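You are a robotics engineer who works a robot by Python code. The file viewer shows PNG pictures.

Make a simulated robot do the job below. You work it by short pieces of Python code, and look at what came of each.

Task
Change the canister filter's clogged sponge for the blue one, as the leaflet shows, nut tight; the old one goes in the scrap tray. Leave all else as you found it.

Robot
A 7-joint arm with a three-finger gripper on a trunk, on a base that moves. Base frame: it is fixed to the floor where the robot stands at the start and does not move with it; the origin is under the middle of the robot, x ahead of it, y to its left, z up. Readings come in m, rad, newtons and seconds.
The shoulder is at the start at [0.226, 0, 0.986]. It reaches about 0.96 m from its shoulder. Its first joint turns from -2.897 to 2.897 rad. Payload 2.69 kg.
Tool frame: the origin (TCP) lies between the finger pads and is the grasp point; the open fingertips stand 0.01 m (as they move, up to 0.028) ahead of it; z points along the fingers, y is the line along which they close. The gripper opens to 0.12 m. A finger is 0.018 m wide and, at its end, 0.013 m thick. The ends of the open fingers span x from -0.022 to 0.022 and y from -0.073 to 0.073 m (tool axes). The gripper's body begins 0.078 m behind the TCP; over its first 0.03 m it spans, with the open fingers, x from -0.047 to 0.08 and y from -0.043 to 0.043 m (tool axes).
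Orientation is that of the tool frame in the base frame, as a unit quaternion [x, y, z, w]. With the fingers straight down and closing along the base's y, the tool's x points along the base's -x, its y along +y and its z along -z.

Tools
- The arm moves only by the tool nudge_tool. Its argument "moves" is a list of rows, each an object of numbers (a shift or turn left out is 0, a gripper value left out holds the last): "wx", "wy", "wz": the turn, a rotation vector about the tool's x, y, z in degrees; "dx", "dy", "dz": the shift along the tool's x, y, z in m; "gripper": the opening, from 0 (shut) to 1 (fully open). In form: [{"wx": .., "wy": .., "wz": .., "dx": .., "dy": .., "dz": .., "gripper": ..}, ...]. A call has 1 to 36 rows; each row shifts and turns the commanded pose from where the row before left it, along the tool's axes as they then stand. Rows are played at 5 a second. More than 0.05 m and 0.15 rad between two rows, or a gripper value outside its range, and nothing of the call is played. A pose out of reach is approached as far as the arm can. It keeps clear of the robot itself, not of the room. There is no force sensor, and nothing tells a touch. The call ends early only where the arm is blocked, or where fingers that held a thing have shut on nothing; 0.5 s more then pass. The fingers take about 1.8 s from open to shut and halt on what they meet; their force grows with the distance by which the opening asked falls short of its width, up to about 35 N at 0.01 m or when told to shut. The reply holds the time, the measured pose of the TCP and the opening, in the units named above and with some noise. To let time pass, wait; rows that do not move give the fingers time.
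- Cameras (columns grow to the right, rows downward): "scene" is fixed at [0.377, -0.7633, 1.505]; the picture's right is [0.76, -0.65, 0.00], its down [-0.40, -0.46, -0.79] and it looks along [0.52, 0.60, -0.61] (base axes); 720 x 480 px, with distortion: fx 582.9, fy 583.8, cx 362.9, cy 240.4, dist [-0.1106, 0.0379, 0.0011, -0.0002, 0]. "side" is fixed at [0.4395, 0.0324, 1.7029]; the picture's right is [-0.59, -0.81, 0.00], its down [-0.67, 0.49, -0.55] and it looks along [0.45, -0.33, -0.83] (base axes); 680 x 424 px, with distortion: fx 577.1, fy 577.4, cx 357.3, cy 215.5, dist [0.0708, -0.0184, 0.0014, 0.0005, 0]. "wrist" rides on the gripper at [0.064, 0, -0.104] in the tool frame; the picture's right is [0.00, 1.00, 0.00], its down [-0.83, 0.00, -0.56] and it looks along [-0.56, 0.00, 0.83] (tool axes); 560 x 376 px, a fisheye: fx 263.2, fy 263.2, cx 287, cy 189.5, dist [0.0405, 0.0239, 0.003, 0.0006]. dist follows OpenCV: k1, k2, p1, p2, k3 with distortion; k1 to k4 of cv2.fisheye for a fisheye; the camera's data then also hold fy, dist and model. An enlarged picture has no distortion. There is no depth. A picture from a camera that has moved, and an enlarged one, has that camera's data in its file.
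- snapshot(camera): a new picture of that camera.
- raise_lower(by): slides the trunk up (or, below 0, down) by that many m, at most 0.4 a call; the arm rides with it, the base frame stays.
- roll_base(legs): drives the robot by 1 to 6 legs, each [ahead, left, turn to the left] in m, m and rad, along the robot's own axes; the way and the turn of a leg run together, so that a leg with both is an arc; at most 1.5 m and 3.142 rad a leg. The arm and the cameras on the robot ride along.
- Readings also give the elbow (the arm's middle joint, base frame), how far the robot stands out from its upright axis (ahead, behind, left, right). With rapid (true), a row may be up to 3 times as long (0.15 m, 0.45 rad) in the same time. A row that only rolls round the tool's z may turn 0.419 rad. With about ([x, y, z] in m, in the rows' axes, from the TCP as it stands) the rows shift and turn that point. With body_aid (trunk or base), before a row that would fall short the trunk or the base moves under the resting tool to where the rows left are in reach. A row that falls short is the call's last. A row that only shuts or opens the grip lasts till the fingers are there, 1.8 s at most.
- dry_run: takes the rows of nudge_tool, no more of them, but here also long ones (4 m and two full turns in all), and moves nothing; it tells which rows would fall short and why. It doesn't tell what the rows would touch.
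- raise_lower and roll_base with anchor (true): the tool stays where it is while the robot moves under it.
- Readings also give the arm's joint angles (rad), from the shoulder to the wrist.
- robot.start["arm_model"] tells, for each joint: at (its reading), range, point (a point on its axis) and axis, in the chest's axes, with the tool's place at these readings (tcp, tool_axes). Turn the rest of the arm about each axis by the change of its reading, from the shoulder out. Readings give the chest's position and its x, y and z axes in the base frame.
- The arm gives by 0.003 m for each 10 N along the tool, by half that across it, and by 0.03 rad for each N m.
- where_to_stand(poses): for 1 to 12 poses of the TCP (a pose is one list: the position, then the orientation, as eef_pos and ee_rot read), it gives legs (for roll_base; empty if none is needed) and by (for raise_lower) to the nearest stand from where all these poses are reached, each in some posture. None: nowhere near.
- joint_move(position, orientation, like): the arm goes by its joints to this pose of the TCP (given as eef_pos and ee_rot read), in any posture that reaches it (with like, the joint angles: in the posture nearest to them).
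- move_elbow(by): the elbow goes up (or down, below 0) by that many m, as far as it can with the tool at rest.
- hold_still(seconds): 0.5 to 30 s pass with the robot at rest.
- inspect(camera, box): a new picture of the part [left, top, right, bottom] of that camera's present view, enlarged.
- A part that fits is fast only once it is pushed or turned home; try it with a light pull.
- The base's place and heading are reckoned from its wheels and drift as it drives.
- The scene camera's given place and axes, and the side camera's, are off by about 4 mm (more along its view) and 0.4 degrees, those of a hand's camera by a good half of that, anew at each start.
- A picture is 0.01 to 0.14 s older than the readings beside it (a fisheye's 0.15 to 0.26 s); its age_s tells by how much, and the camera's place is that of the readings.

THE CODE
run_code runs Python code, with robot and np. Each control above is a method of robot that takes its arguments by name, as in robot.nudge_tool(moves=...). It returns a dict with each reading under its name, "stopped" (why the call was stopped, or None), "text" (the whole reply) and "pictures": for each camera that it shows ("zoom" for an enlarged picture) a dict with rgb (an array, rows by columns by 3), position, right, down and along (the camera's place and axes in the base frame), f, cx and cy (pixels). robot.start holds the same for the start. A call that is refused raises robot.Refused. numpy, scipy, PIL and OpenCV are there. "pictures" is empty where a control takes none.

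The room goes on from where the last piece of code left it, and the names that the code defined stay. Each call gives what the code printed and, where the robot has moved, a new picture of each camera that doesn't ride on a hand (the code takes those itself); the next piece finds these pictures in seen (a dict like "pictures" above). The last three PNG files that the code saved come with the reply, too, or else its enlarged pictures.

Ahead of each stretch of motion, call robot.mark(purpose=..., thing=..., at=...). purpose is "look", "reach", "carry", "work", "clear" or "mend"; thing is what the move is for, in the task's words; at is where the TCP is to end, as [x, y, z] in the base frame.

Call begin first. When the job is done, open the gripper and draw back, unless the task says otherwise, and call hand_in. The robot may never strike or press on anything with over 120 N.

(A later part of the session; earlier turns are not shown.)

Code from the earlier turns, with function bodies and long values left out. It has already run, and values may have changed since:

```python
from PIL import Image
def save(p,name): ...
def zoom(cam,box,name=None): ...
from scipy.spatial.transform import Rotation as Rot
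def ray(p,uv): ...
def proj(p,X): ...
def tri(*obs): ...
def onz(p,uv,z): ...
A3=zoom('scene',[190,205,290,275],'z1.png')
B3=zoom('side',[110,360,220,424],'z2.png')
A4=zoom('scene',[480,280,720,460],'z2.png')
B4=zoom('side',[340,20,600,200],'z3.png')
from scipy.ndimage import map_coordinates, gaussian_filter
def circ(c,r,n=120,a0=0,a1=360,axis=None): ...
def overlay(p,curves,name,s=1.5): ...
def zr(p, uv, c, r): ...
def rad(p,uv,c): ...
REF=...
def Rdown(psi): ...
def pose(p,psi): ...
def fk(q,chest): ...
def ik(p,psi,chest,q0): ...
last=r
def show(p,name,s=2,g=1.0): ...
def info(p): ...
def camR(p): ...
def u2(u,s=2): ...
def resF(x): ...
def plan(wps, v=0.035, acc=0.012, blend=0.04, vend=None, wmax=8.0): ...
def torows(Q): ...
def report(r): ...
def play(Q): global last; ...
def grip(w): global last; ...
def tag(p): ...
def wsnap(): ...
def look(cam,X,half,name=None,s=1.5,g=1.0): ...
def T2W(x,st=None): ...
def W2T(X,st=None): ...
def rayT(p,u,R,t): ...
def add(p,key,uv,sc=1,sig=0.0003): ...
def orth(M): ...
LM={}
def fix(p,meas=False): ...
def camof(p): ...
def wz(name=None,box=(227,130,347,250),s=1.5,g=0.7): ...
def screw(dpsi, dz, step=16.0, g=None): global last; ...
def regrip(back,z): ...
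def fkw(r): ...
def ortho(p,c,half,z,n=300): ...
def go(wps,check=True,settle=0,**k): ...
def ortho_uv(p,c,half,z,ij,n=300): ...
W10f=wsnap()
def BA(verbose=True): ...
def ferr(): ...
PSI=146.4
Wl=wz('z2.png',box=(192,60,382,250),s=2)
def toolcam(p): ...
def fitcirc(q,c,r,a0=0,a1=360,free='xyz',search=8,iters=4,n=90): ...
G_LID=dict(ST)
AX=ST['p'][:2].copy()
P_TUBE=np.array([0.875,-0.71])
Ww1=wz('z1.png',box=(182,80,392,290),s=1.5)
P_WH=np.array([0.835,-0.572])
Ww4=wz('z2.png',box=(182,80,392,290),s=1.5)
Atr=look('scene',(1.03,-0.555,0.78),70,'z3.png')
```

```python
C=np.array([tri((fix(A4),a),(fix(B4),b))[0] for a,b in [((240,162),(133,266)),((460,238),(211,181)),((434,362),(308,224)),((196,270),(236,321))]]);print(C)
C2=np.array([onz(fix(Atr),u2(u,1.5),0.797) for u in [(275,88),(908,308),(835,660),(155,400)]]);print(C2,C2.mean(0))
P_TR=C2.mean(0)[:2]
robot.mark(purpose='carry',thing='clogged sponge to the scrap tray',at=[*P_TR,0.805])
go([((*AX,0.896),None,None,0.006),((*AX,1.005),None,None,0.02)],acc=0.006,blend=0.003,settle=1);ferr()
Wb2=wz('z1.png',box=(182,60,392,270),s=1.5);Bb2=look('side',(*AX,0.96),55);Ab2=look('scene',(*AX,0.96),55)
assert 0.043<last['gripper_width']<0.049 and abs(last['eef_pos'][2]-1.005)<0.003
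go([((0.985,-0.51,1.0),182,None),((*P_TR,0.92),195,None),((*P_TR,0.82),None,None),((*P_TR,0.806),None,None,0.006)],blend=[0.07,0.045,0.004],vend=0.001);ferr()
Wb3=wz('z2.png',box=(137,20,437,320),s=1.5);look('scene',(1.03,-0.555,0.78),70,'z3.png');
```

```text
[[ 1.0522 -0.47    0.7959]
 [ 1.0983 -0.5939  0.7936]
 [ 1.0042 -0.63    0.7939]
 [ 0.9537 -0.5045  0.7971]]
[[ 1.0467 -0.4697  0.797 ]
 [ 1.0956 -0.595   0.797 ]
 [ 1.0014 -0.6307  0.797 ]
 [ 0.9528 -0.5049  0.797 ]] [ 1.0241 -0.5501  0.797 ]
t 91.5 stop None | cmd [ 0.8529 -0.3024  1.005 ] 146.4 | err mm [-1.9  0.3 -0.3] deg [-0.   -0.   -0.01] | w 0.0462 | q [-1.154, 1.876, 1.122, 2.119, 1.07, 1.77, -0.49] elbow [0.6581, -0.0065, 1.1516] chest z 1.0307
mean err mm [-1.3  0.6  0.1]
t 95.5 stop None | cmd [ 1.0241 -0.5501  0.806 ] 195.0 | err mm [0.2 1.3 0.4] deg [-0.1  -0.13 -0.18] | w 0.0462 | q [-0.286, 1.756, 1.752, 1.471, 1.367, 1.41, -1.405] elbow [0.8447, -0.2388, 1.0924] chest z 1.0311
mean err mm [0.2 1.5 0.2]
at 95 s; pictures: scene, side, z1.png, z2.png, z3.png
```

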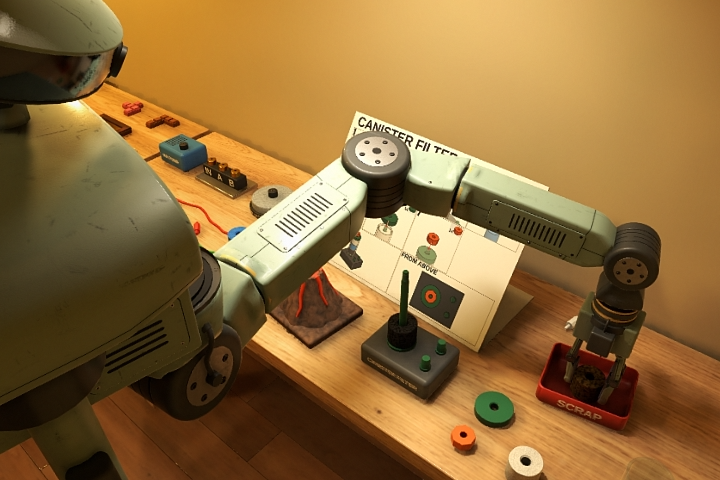

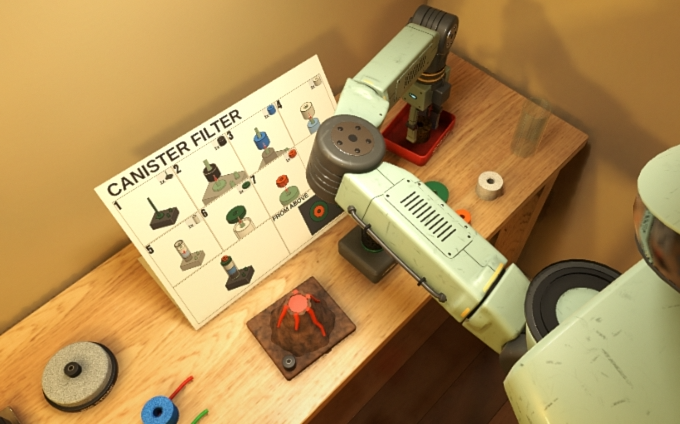

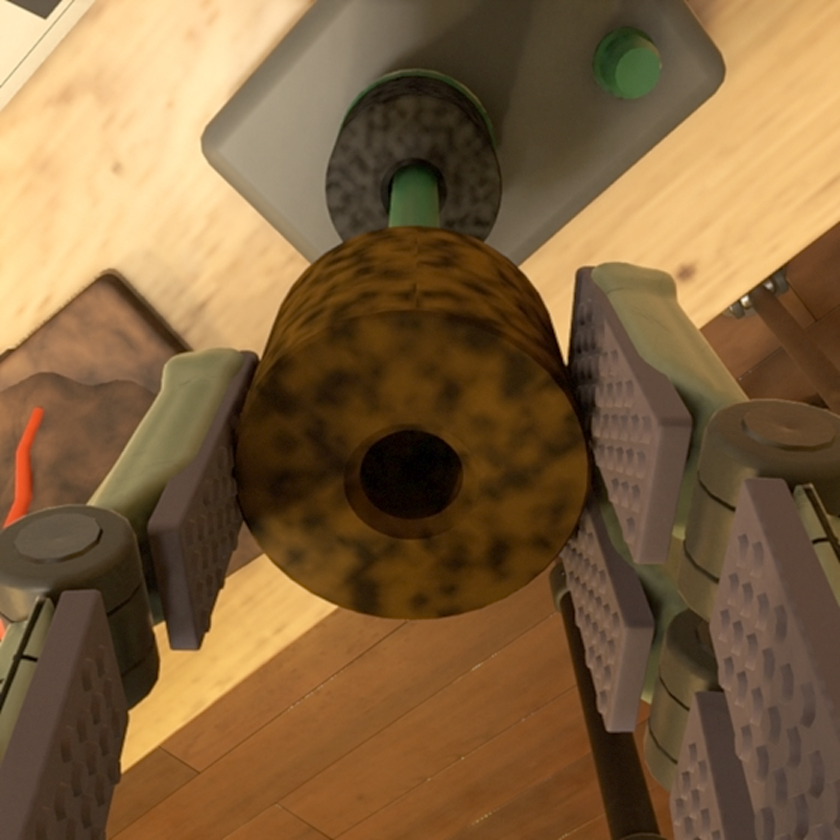

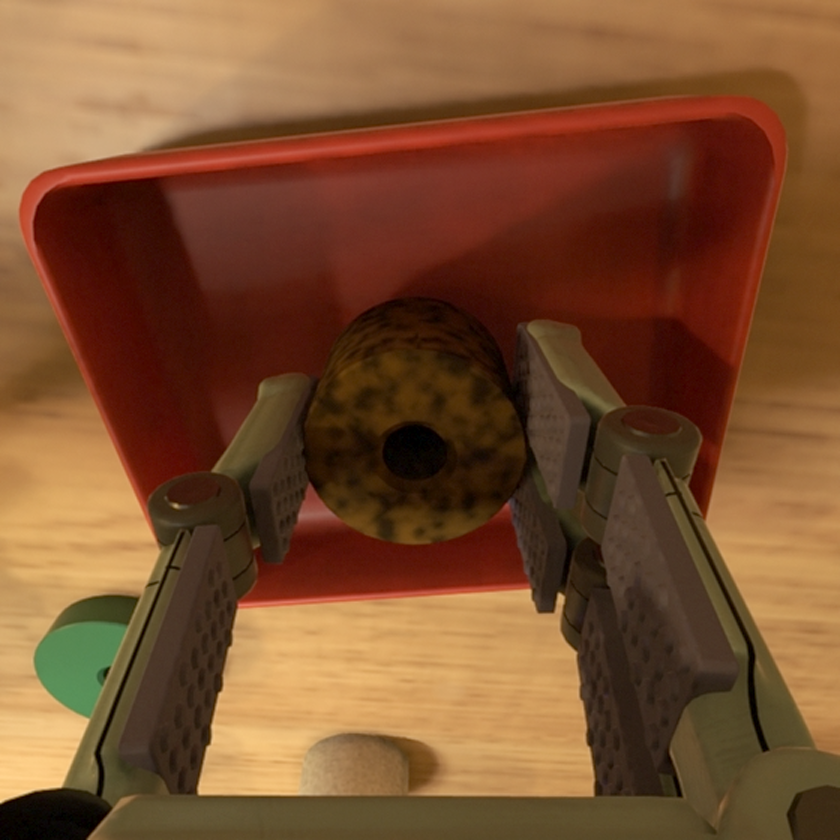

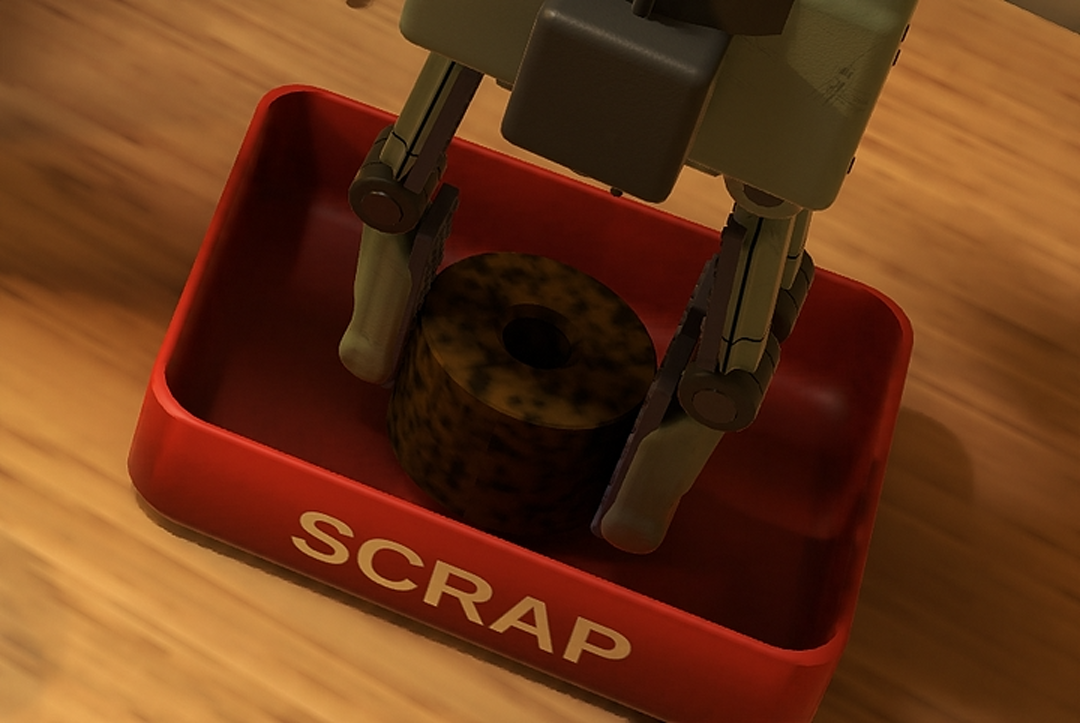

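```python
go([((*P_TR,0.8035),None,None)],v=0.003);ferr()
robot.mark(purpose='clear',thing='clogged sponge',at=[*P_TR,0.88])
grip(0.066);ferr()
print('plate',onz(fix(Wl),u2((868,808)),0.0),tri((fix(Wl),u2((868,808))),(fix(W10f),u2((622,450)))))
BL=np.mean([onz(fix(A3),(355,194),0.7965),onz(fix(B3),(292,331),0.7965)],0);print(BL,onz(fix(A3),(355,194),0.7965))
look('scene',(1.03,-0.555,0.78),70,'z3.png');
```

```text
t 96.0 stop None | cmd [ 1.0241 -0.5501  0.8035] 195.0 | err mm [0.3 1.4 0.4] deg [-0.1  -0.13 -0.18] | w 0.0462 | q [-0.286, 1.752, 1.754, 1.471, 1.368, 1.407, -1.405] elbow [0.8485, -0.2342, 1.0905] chest z 1.0311
mean err mm [0.  1.5 0.2]
t 96.7 stop None | cmd [ 1.0241 -0.5501  0.8035] 195.0 | err mm [0.3 1.4 0.4] deg [-0.11 -0.01  0.4 ] | w 0.0664 | q [-0.286, 1.754, 1.756, 1.471, 1.368, 1.407, -1.414] elbow [0.8485, -0.2342, 1.0905] chest z 1.0311
mean err mm [0.2 1.9 0.3]
plate [ 0.1183 -0.1677  0.    ] (array([ 0.1358, -0.1696,  0.016 ]), [0.004741843967751309, 0.0047418439677513295])
[0.8088 0.1419 0.7965] [0.8085 0.1403 0.7965]
at 97 s; pictures: scene, side, z3.png
```

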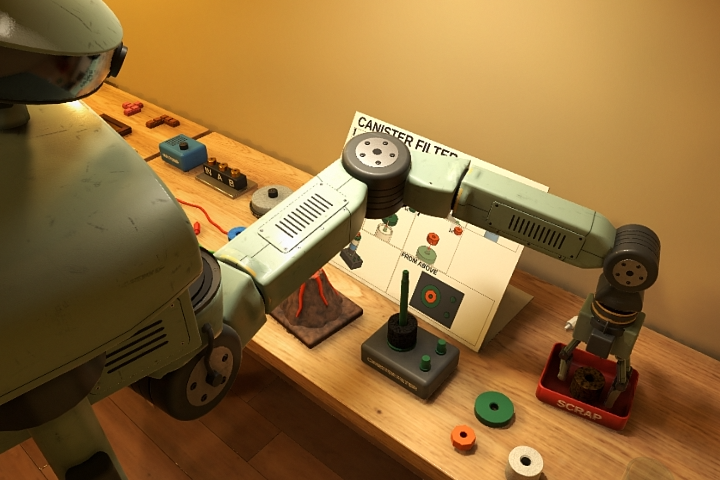

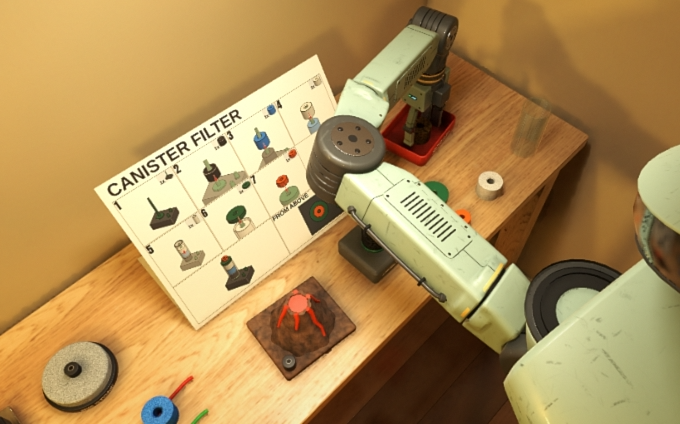

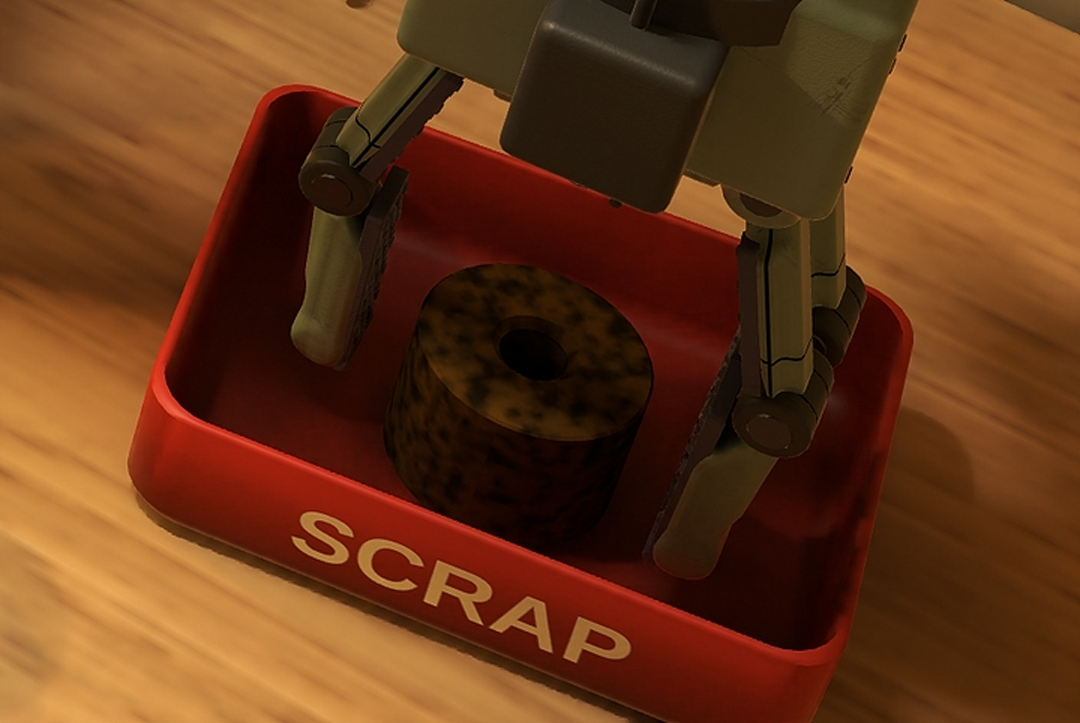

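```python
robot.mark(purpose='reach',thing='blue sponge',at=[0.809,0.142,0.80])
go([((*P_TR,0.90),None,None),((0.90,-0.40,1.025),182,None),((0.84,-0.18,1.02),168,None),((0.809,0.142,0.92),PSI,0.07),((0.809,0.142,0.845),None,None)],blend=[0.05,0.08,0.08,0.05],v=0.042,settle=2);ferr()
Wbl=wz('z1.png',box=(187,30,387,230),s=2)
q=toolcam(Wbl);x,e=fitcirc(q,(0,0,0.0485),0.0234,100,260,free='xy',search=14);print(x,e,T2W(x[:3]))
look('scene',(0.809,0.142,0.80),55,'z3.png');
```

```text
t 102.6 stop None | cmd [0.809 0.142 0.845] 146.4 | err mm [-2.7  1.7  0.6] deg [ 0.08 -0.14 -0.12] | w 0.0693 | q [-1.77, 1.676, 1.543, 1.614, 1.464, 1.592, 0.747] elbow [0.4559, 0.0492, 1.0675] chest z 1.0312
mean err mm [-2.2  1.5  1.1]
[ 0.0026 -0.0027  0.0485  0.0234] 0.0416183414066601 [0.8127 0.1428 0.7965]
at 103 s; pictures: scene, side, z1.png, z3.png
```

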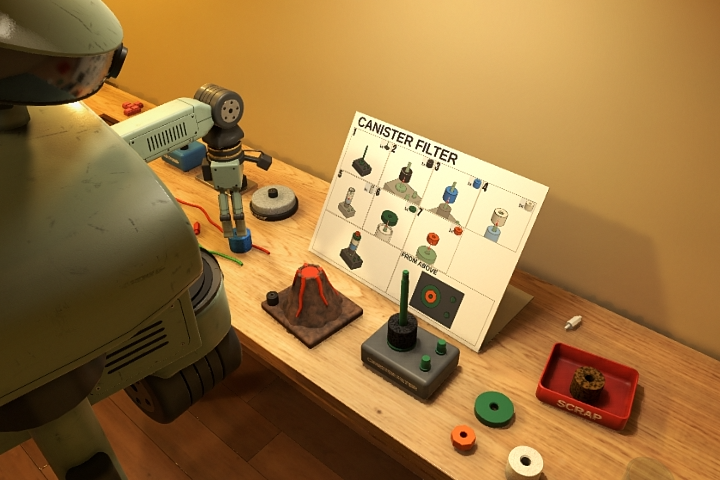

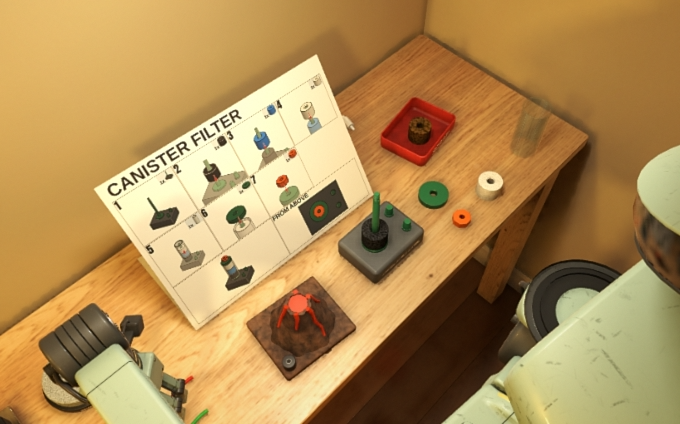

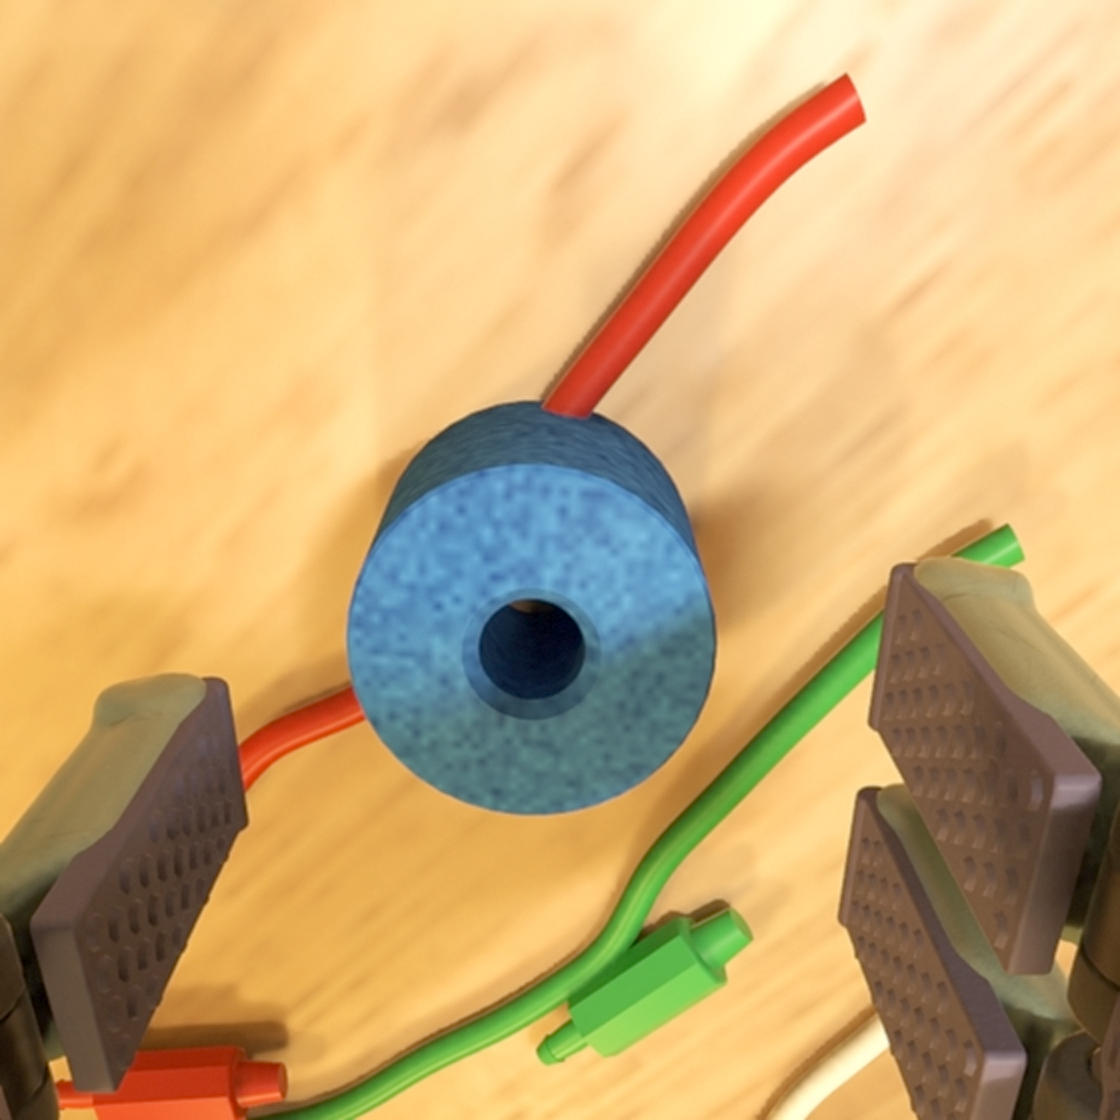

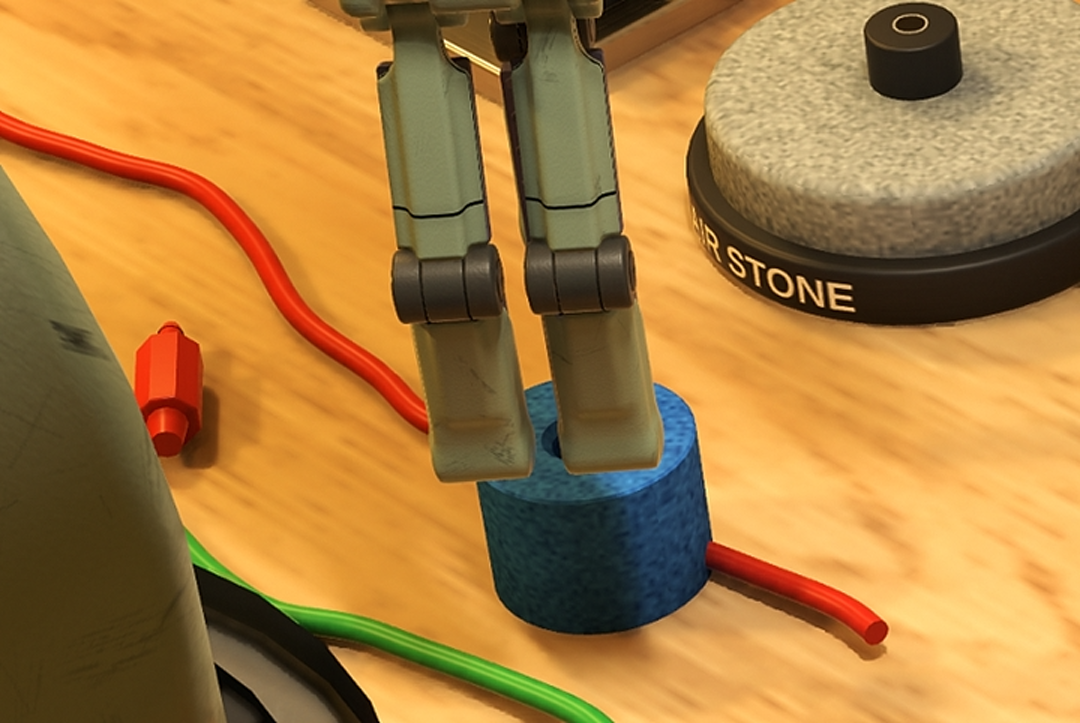

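```python
xw,e=fitcirc(toolcam(Ww4),(0.0008,0,-0.0022),0.0232,100,260,free='xyr');print('white',xw,e)
xb,e=fitcirc(toolcam(Wb2),(0.0008,0,0.0046),xw[3],125,235,free='xy');print('brown',xb,e)
RS=xw[3]
x,e=fitcirc(q,(0.0026,-0.0027,0.0495),RS,100,260,free='xyz');print('blue',x,e)
tgt=T2W(x[:3]-xb[:3]);print(tgt)
assert abs(tgt[2]-0.80)<0.004
robot.mark(purpose='reach',thing='blue sponge',at=list(map(float,tgt)))
go([((tgt[0],tgt[1],0.825),None,0.066),(tgt,None,0.064)],v=0.018,blend=0.015);ferr()
grip(0.040);ferr()
Wbl2=wz('z1.png',box=(182,60,392,270),s=1.5);print(fitcirc(toolcam(Wbl2),xb[:3],RS,125,235,free='xy'))
```

```text
white [ 0.0001 -0.0002 -0.0022  0.0234] 0.05439104143318586
brown [ 0.0005 -0.0001  0.0046  0.0234] 0.06054369472468547
blue [ 0.0021 -0.0027  0.0494  0.0234] 0.012137574836439471
[0.8118 0.1432 0.8002]
t 104.0 stop None | cmd [0.8118 0.1432 0.8002] 146.4 | err mm [-1.6  0.5  0.3] deg [-0.03 -0.11 -0.12] | w 0.0654 | q [-1.761, 1.621, 1.604, 1.613, 1.522, 1.534, 0.744] elbow [0.4618, 0.0538, 1.0456] chest z 1.0312
mean err mm [-1.5  0.7  0.9]
t 105.0 stop None | cmd [0.8118 0.1432 0.8002] 146.4 | err mm [-1.6  0.5  0.3] deg [ 0.08 -0.14 -0.12] | w 0.0465 | q [-1.761, 1.621, 1.604, 1.613, 1.522, 1.534, 0.744] elbow [0.4618, 0.0538, 1.0456] chest z 1.0312
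mean err mm [-1.5  0.7  0.9]
(array([0.0007, 0.0002, 0.0046, 0.0234]), 0.008495356830996031)
at 105 s; pictures: scene, side, z1.png
```

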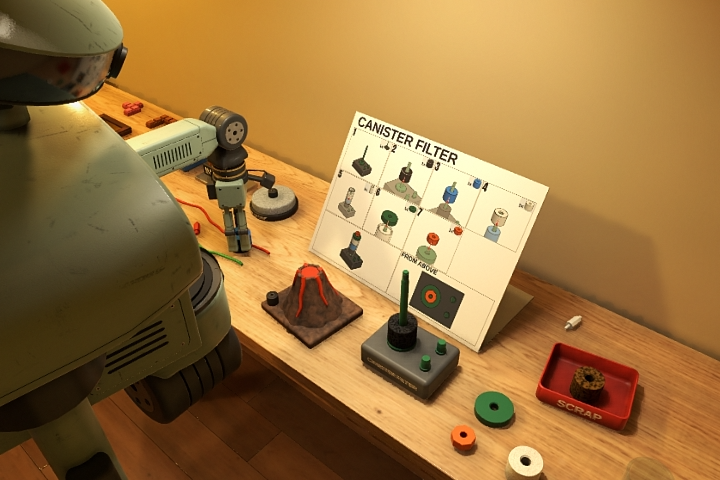

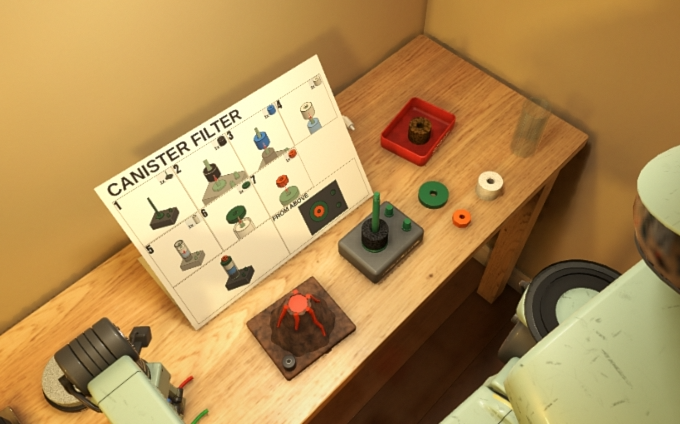

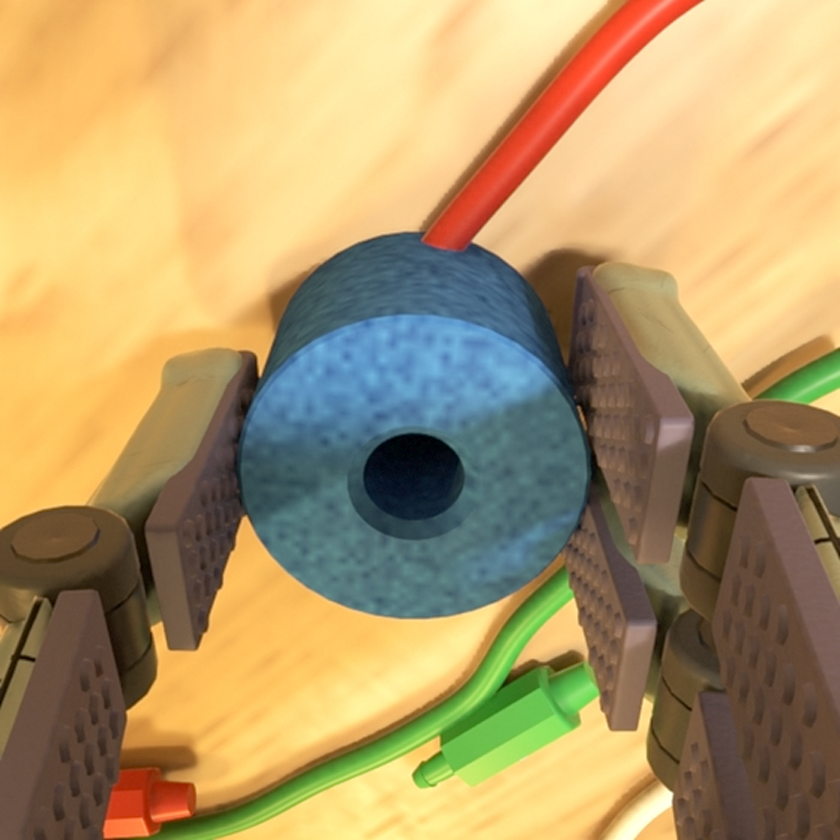

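```python
Arod=look('scene',(*AX,0.96),55);Brod=look('side',(*AX,0.96),55)
robot.mark(purpose='carry',thing='blue sponge onto the rod',at=[*AX,0.886])
go([((tgt[0],tgt[1],0.835),None,None)],v=0.015,acc=0.005,vend=0.004);ferr()
wz('z1.png',box=(182,20,392,230),s=1.5)
h=zoom('scene',[90,160,290,300]);Image.fromarray(h['rgb']//2+REF['hoses']['rgb']//2).save('z2.png')
```

```text
t 106.2 stop None | cmd [0.8118 0.1432 0.835 ] 146.4 | err mm [-2.1  1.   1.1] deg [-0.03 -0.11 -0.12] | w 0.0465 | q [-1.763, 1.667, 1.559, 1.607, 1.473, 1.578, 0.747] elbow [0.4589, 0.0544, 1.0647] chest z 1.0312
mean err mm [-2.2  1.   1.6]
at 106 s; pictures: scene, side, z1.png, z2.png
```

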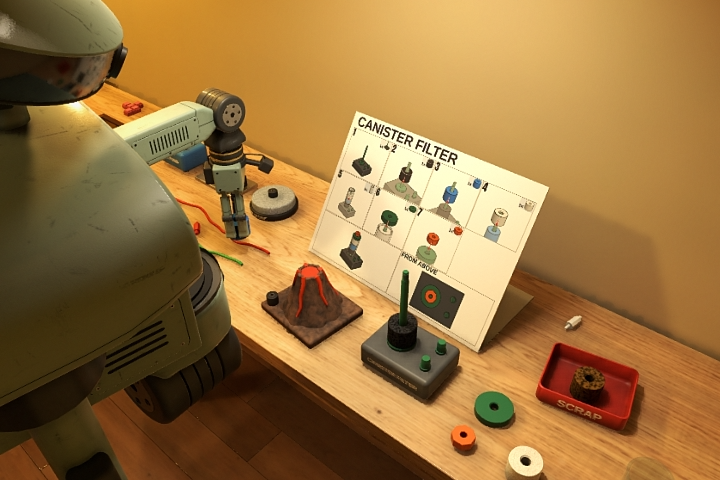

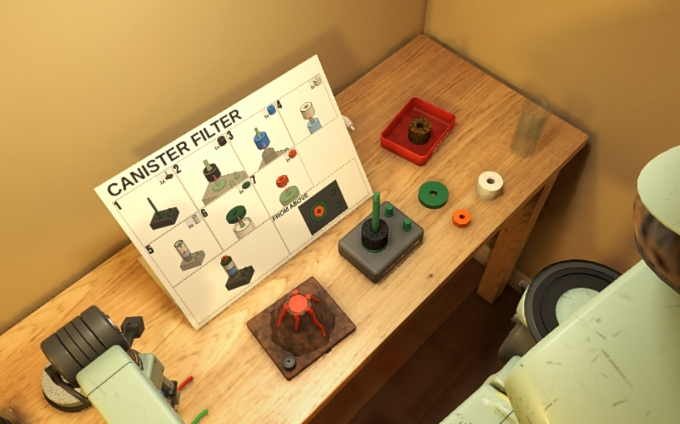

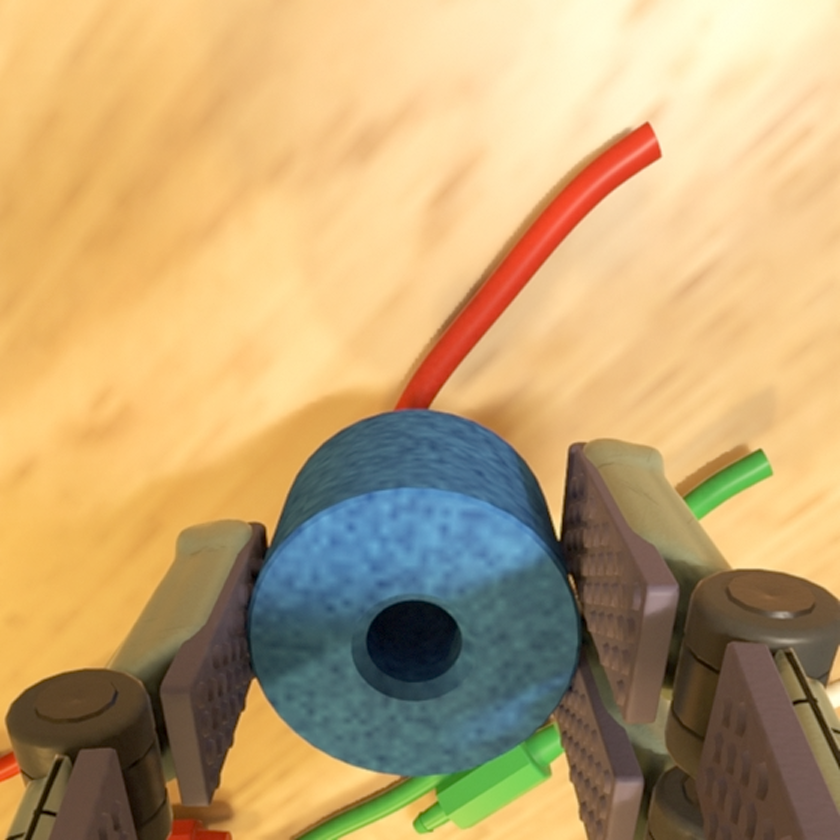

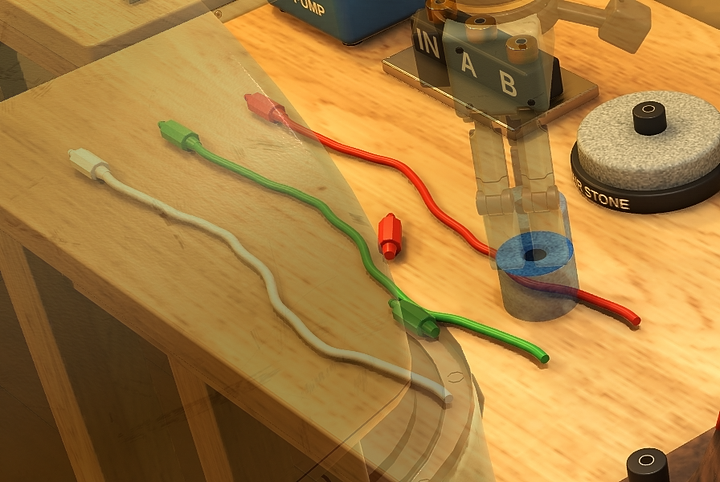

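```python
AX=np.array([0.8536,-0.3024])
go([((tgt[0],tgt[1],0.90),None,None),((0.84,-0.15,1.02),None,None),((*AX,1.03),None,None),((*AX,1.002),None,None,0.015)],blend=[0.06,0.08,0.025],v=0.04,settle=2);ferr()
ROD=np.array([0.8524,-0.3024,0.9522])
def align(zt,r,xy=(0.0005,0.0),names=('z1.png','z2.png','z3.png'),arc=(-100,20)):
    zz=0.5*(fkw(last)[0][2]+last['eef_pos'][2])
    W=wz(names[0],box=(182,45,392,255),s=1.5);q=fix(W,True)
    x,e=fitcirc(q,LM['barb1']+[0,0.0012,0],0.0057,free='xy',search=5)
    c=np.array(last['eef_pos'])+Rot.from_quat(last['ee_rot']).apply([xy[0],xy[1],0.04])
    d1=(ROD+x[:3]-LM['barb1']-c)[:2]
    B=look('side',(*G_LID['p'][:2],0.96),55,names[1]);q=fix(B)
    y,e2=fitcirc(q,(ROD[0],ROD[1],zz-zt),r,arc[0],arc[1],free='xy',search=9);d2=(ROD-y[:3])[:2]
    A=look('scene',(*G_LID['p'][:2],0.96),55,names[2])
    print('rod minus part (mm): wrist',(d1*1e3).round(2),round(e,2),'side',(d2*1e3).round(2),round(e2,2));return d1,d2
d1,d2=align(0.0048,RS,(0.0007,0.0002))
```

```text
t 110.3 stop None | cmd [ 0.8536 -0.3024  1.002 ] 146.4 | err mm [-0.7  0.1 -0.3] deg [ 0.03  0.11 -0.01] | w 0.0465 | q [-1.196, 1.958, 1.171, 2.122, 1.028, 1.681, -0.443] elbow [0.6454, -0.0135, 1.1809] chest z 1.032
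mean err mm [-0.9  0.5  0.2]
rod minus part (mm): wrist [-0.83  0.99] 0.32 side [ 0.95 -0.85] 0.07
at 110 s; pictures: scene, side, z1.png, z2.png, z3.png
```

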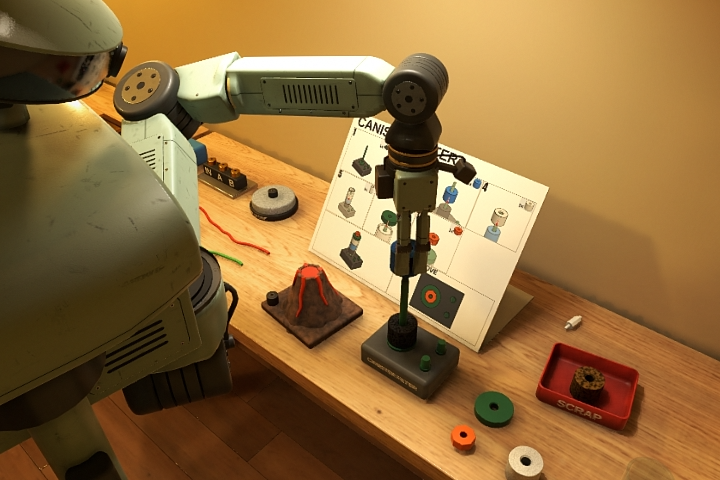

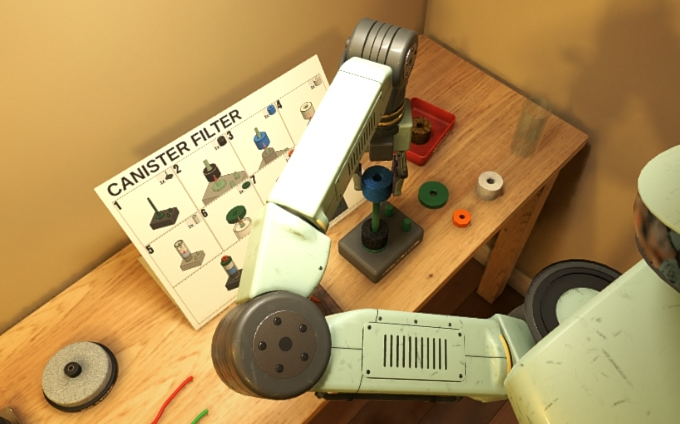

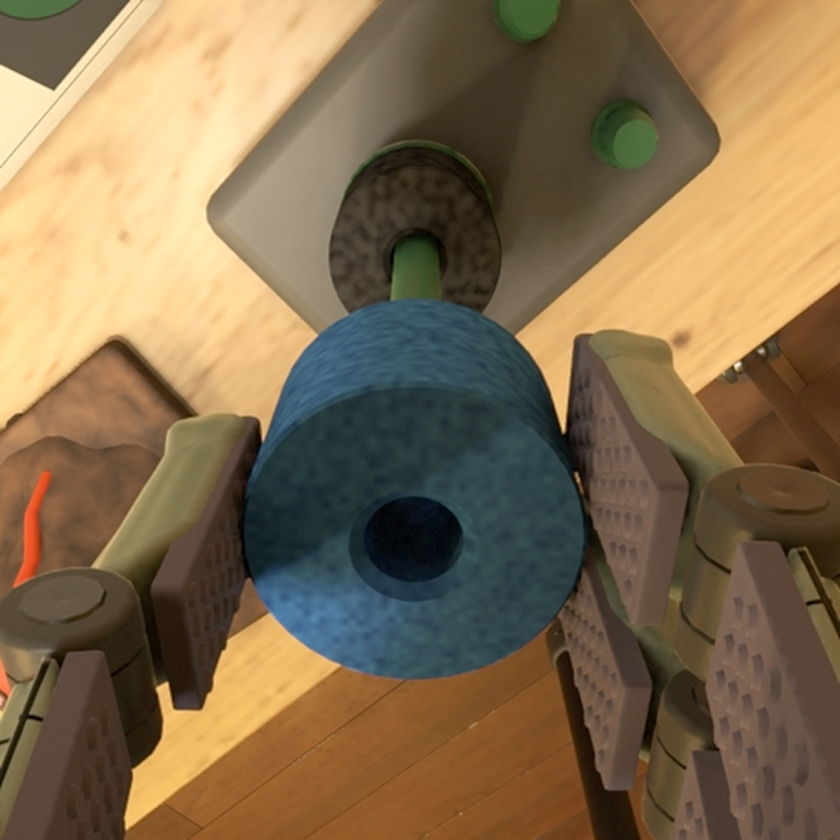

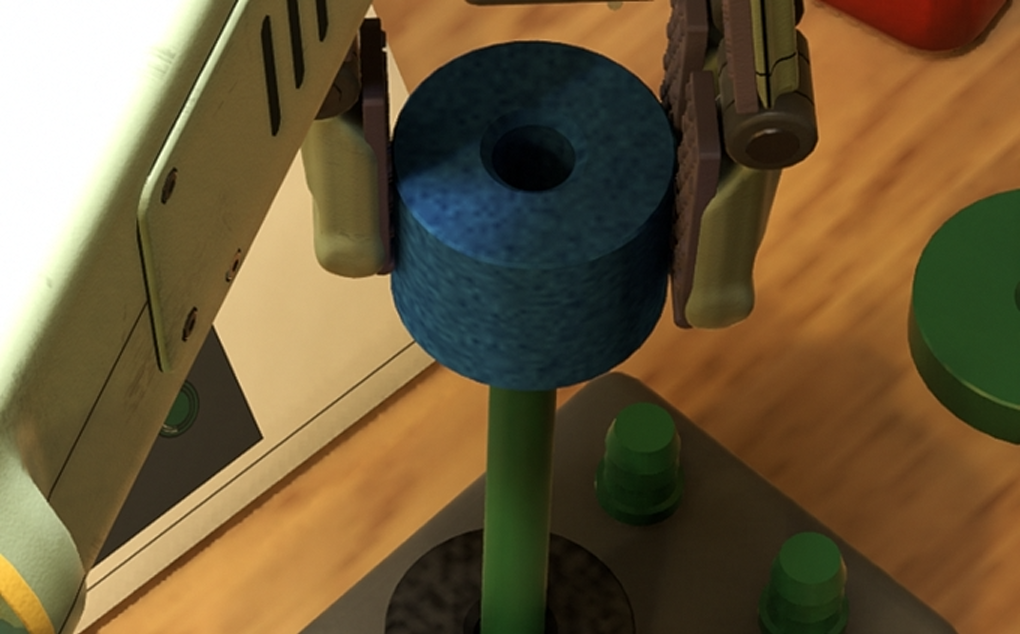

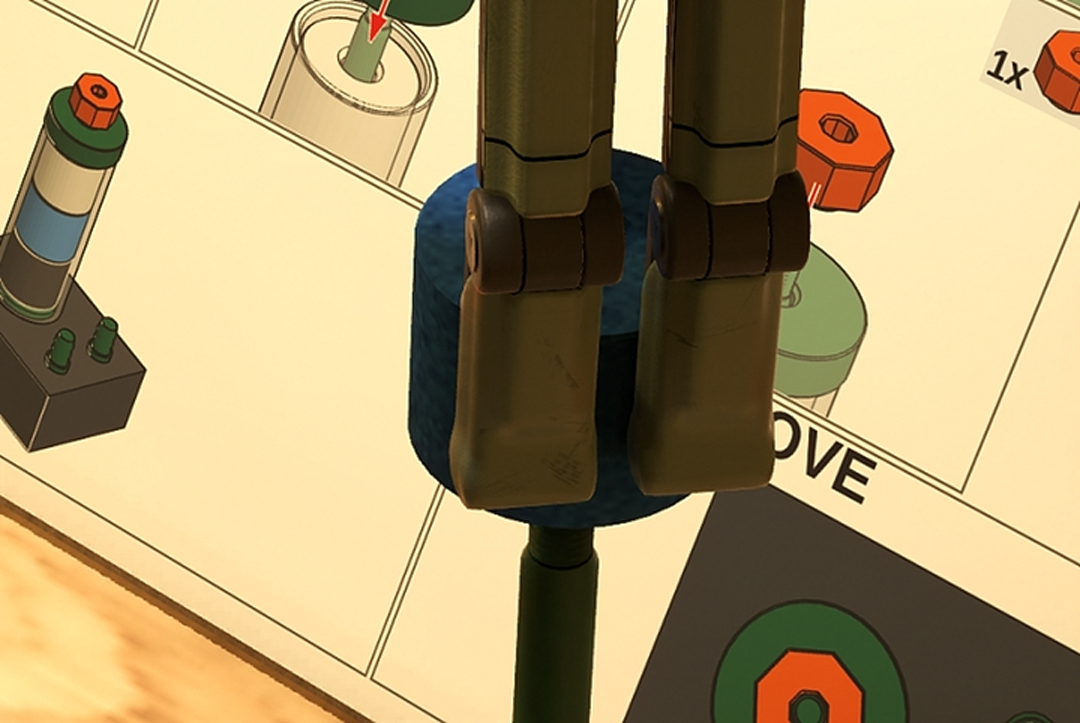

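```python
def sil(p,z0,z1,r,side,c=None,search=0.003):
    # sideways offset (m) from axis c of a vertical silhouette edge, and the sideways direction
    q=fix(p);c=ROD[:2] if c is None else np.array(c);v=c-q['position'][:2];v/=np.linalg.norm(v);n=np.array([v[1],-v[0]])
    ss=side*r+np.arange(-search,search,0.00005);zs=np.linspace(z0,z1,30);im=gaussian_filter(np.asarray(p['rgb'],float),(0.7,0.7,0))
    X=np.array([[*(c+n*s_),z] for z in zs for s_ in ss]);U=proj(q,X)
    V=np.stack([map_coordinates(im[...,k],[U[:,1],U[:,0]],order=3,mode='nearest') for k in range(3)],-1).reshape(len(zs),len(ss),3)
    G=np.linalg.norm(np.gradient(V,axis=1),axis=2).mean(0);return ss[G.argmax()],n
A=look('scene',(*G_LID['p'][:2],0.96),55);B=look('side',(*G_LID['p'][:2],0.96),55)
for nm,p in(('scene',Arod),('side',Brod)):
    print(nm,'thread',[round(sil(p,0.938,0.949,0.005,s_,search=0.0015)[0]*1e3,2) for s_ in(-1,1)],'rod',[round(sil(p,0.915,0.93,0.006,s_,search=0.0015)[0]*1e3,2) for s_ in(-1,1)],sil(p,0.915,0.93,0.006,1)[1])
print('blue scene',sil(A,0.964,0.975,RS,-1)[0]*1e3,'side',[sil(B,0.963,0.969,RS,s_)[0]*1e3 for s_ in(-1,1)])
print('brown scene',sil(Ab2,0.967,0.978,RS,-1)[0]*1e3,'side',[sil(Bb2,0.966,0.972,RS,s_)[0]*1e3 for s_ in(-1,1)])
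```

```text
scene thread [np.float64(-4.8), np.float64(5.05)] rod [np.float64(-5.9), np.float64(6.05)] [ 0.6986 -0.7155]
side thread [np.float64(-5.15), np.float64(4.8)] rod [np.float64(-6.1), np.float64(5.8)] [-0.6305 -0.7762]
blue scene -23.78194392055596 side [np.float64(-23.931943920555963), np.float64(24.58194392055598)]
brown scene -23.081943920555958 side [np.float64(-22.98194392055596), np.float64(24.781943920555978)]
at 110 s; pictures: 321_zoom.png, 323_zoom.png
```

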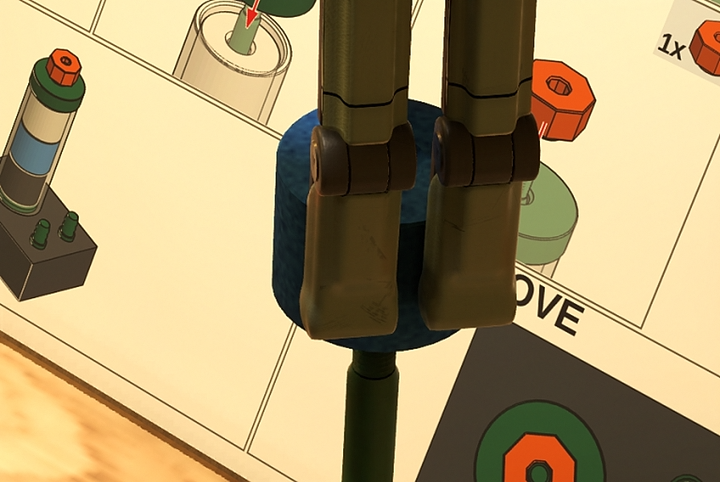

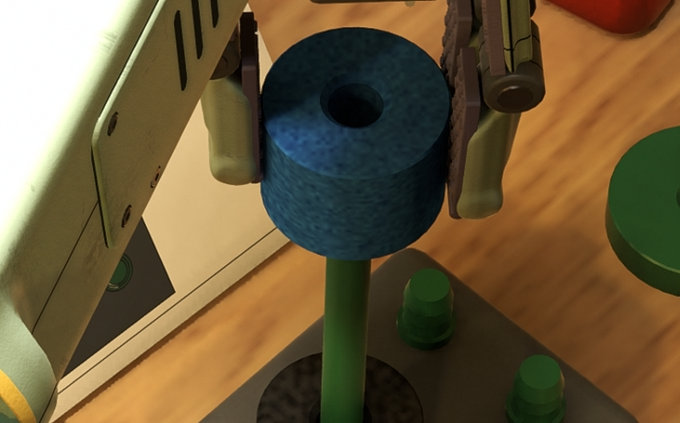

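```python
AX=AX+[0.0001,0.0003]
go([((*AX,0.968),None,None)],v=0.007,acc=0.003,vend=0.004);e=ferr()
assert e[2]<2.5
go([((*AX,0.90),None,None,0.015),((*AX,0.8852),None,None,0.005)],acc=0.005,blend=0.003,vend=0.001);ferr()
Wbl3=wz('z1.png',box=(182,80,392,290),s=1.5);look('scene',(*AX,0.86),55,'z2.png',g=0.7);look('side',(*AX,0.86),55,'z3.png',g=0.7);
```

```text
t 111.9 stop None | cmd [ 0.8537 -0.3021  0.968 ] 146.4 | err mm [-0.3  1.1  1.5] deg [ 0.03  0.11 -0.01] | w 0.0465 | q [-1.197, 1.925, 1.236, 2.173, 1.089, 1.628, -0.459] elbow [0.6456, -0.0062, 1.1685] chest z 1.032
mean err mm [-0.4  0.9  1.4]
t 113.8 stop None | cmd [ 0.8537 -0.3021  0.8852] 146.4 | err mm [-0.3  0.4  4.3] deg [-0.   -0.   -0.01] | w 0.0465 | q [-1.187, 1.847, 1.419, 2.265, 1.262, 1.51, -0.497] elbow [0.6545, 0.0021, 1.1362] chest z 1.0322
mean err mm [-0.5  1.1  3.7]
at 114 s; pictures: scene, side, z1.png, z2.png, z3.png
```

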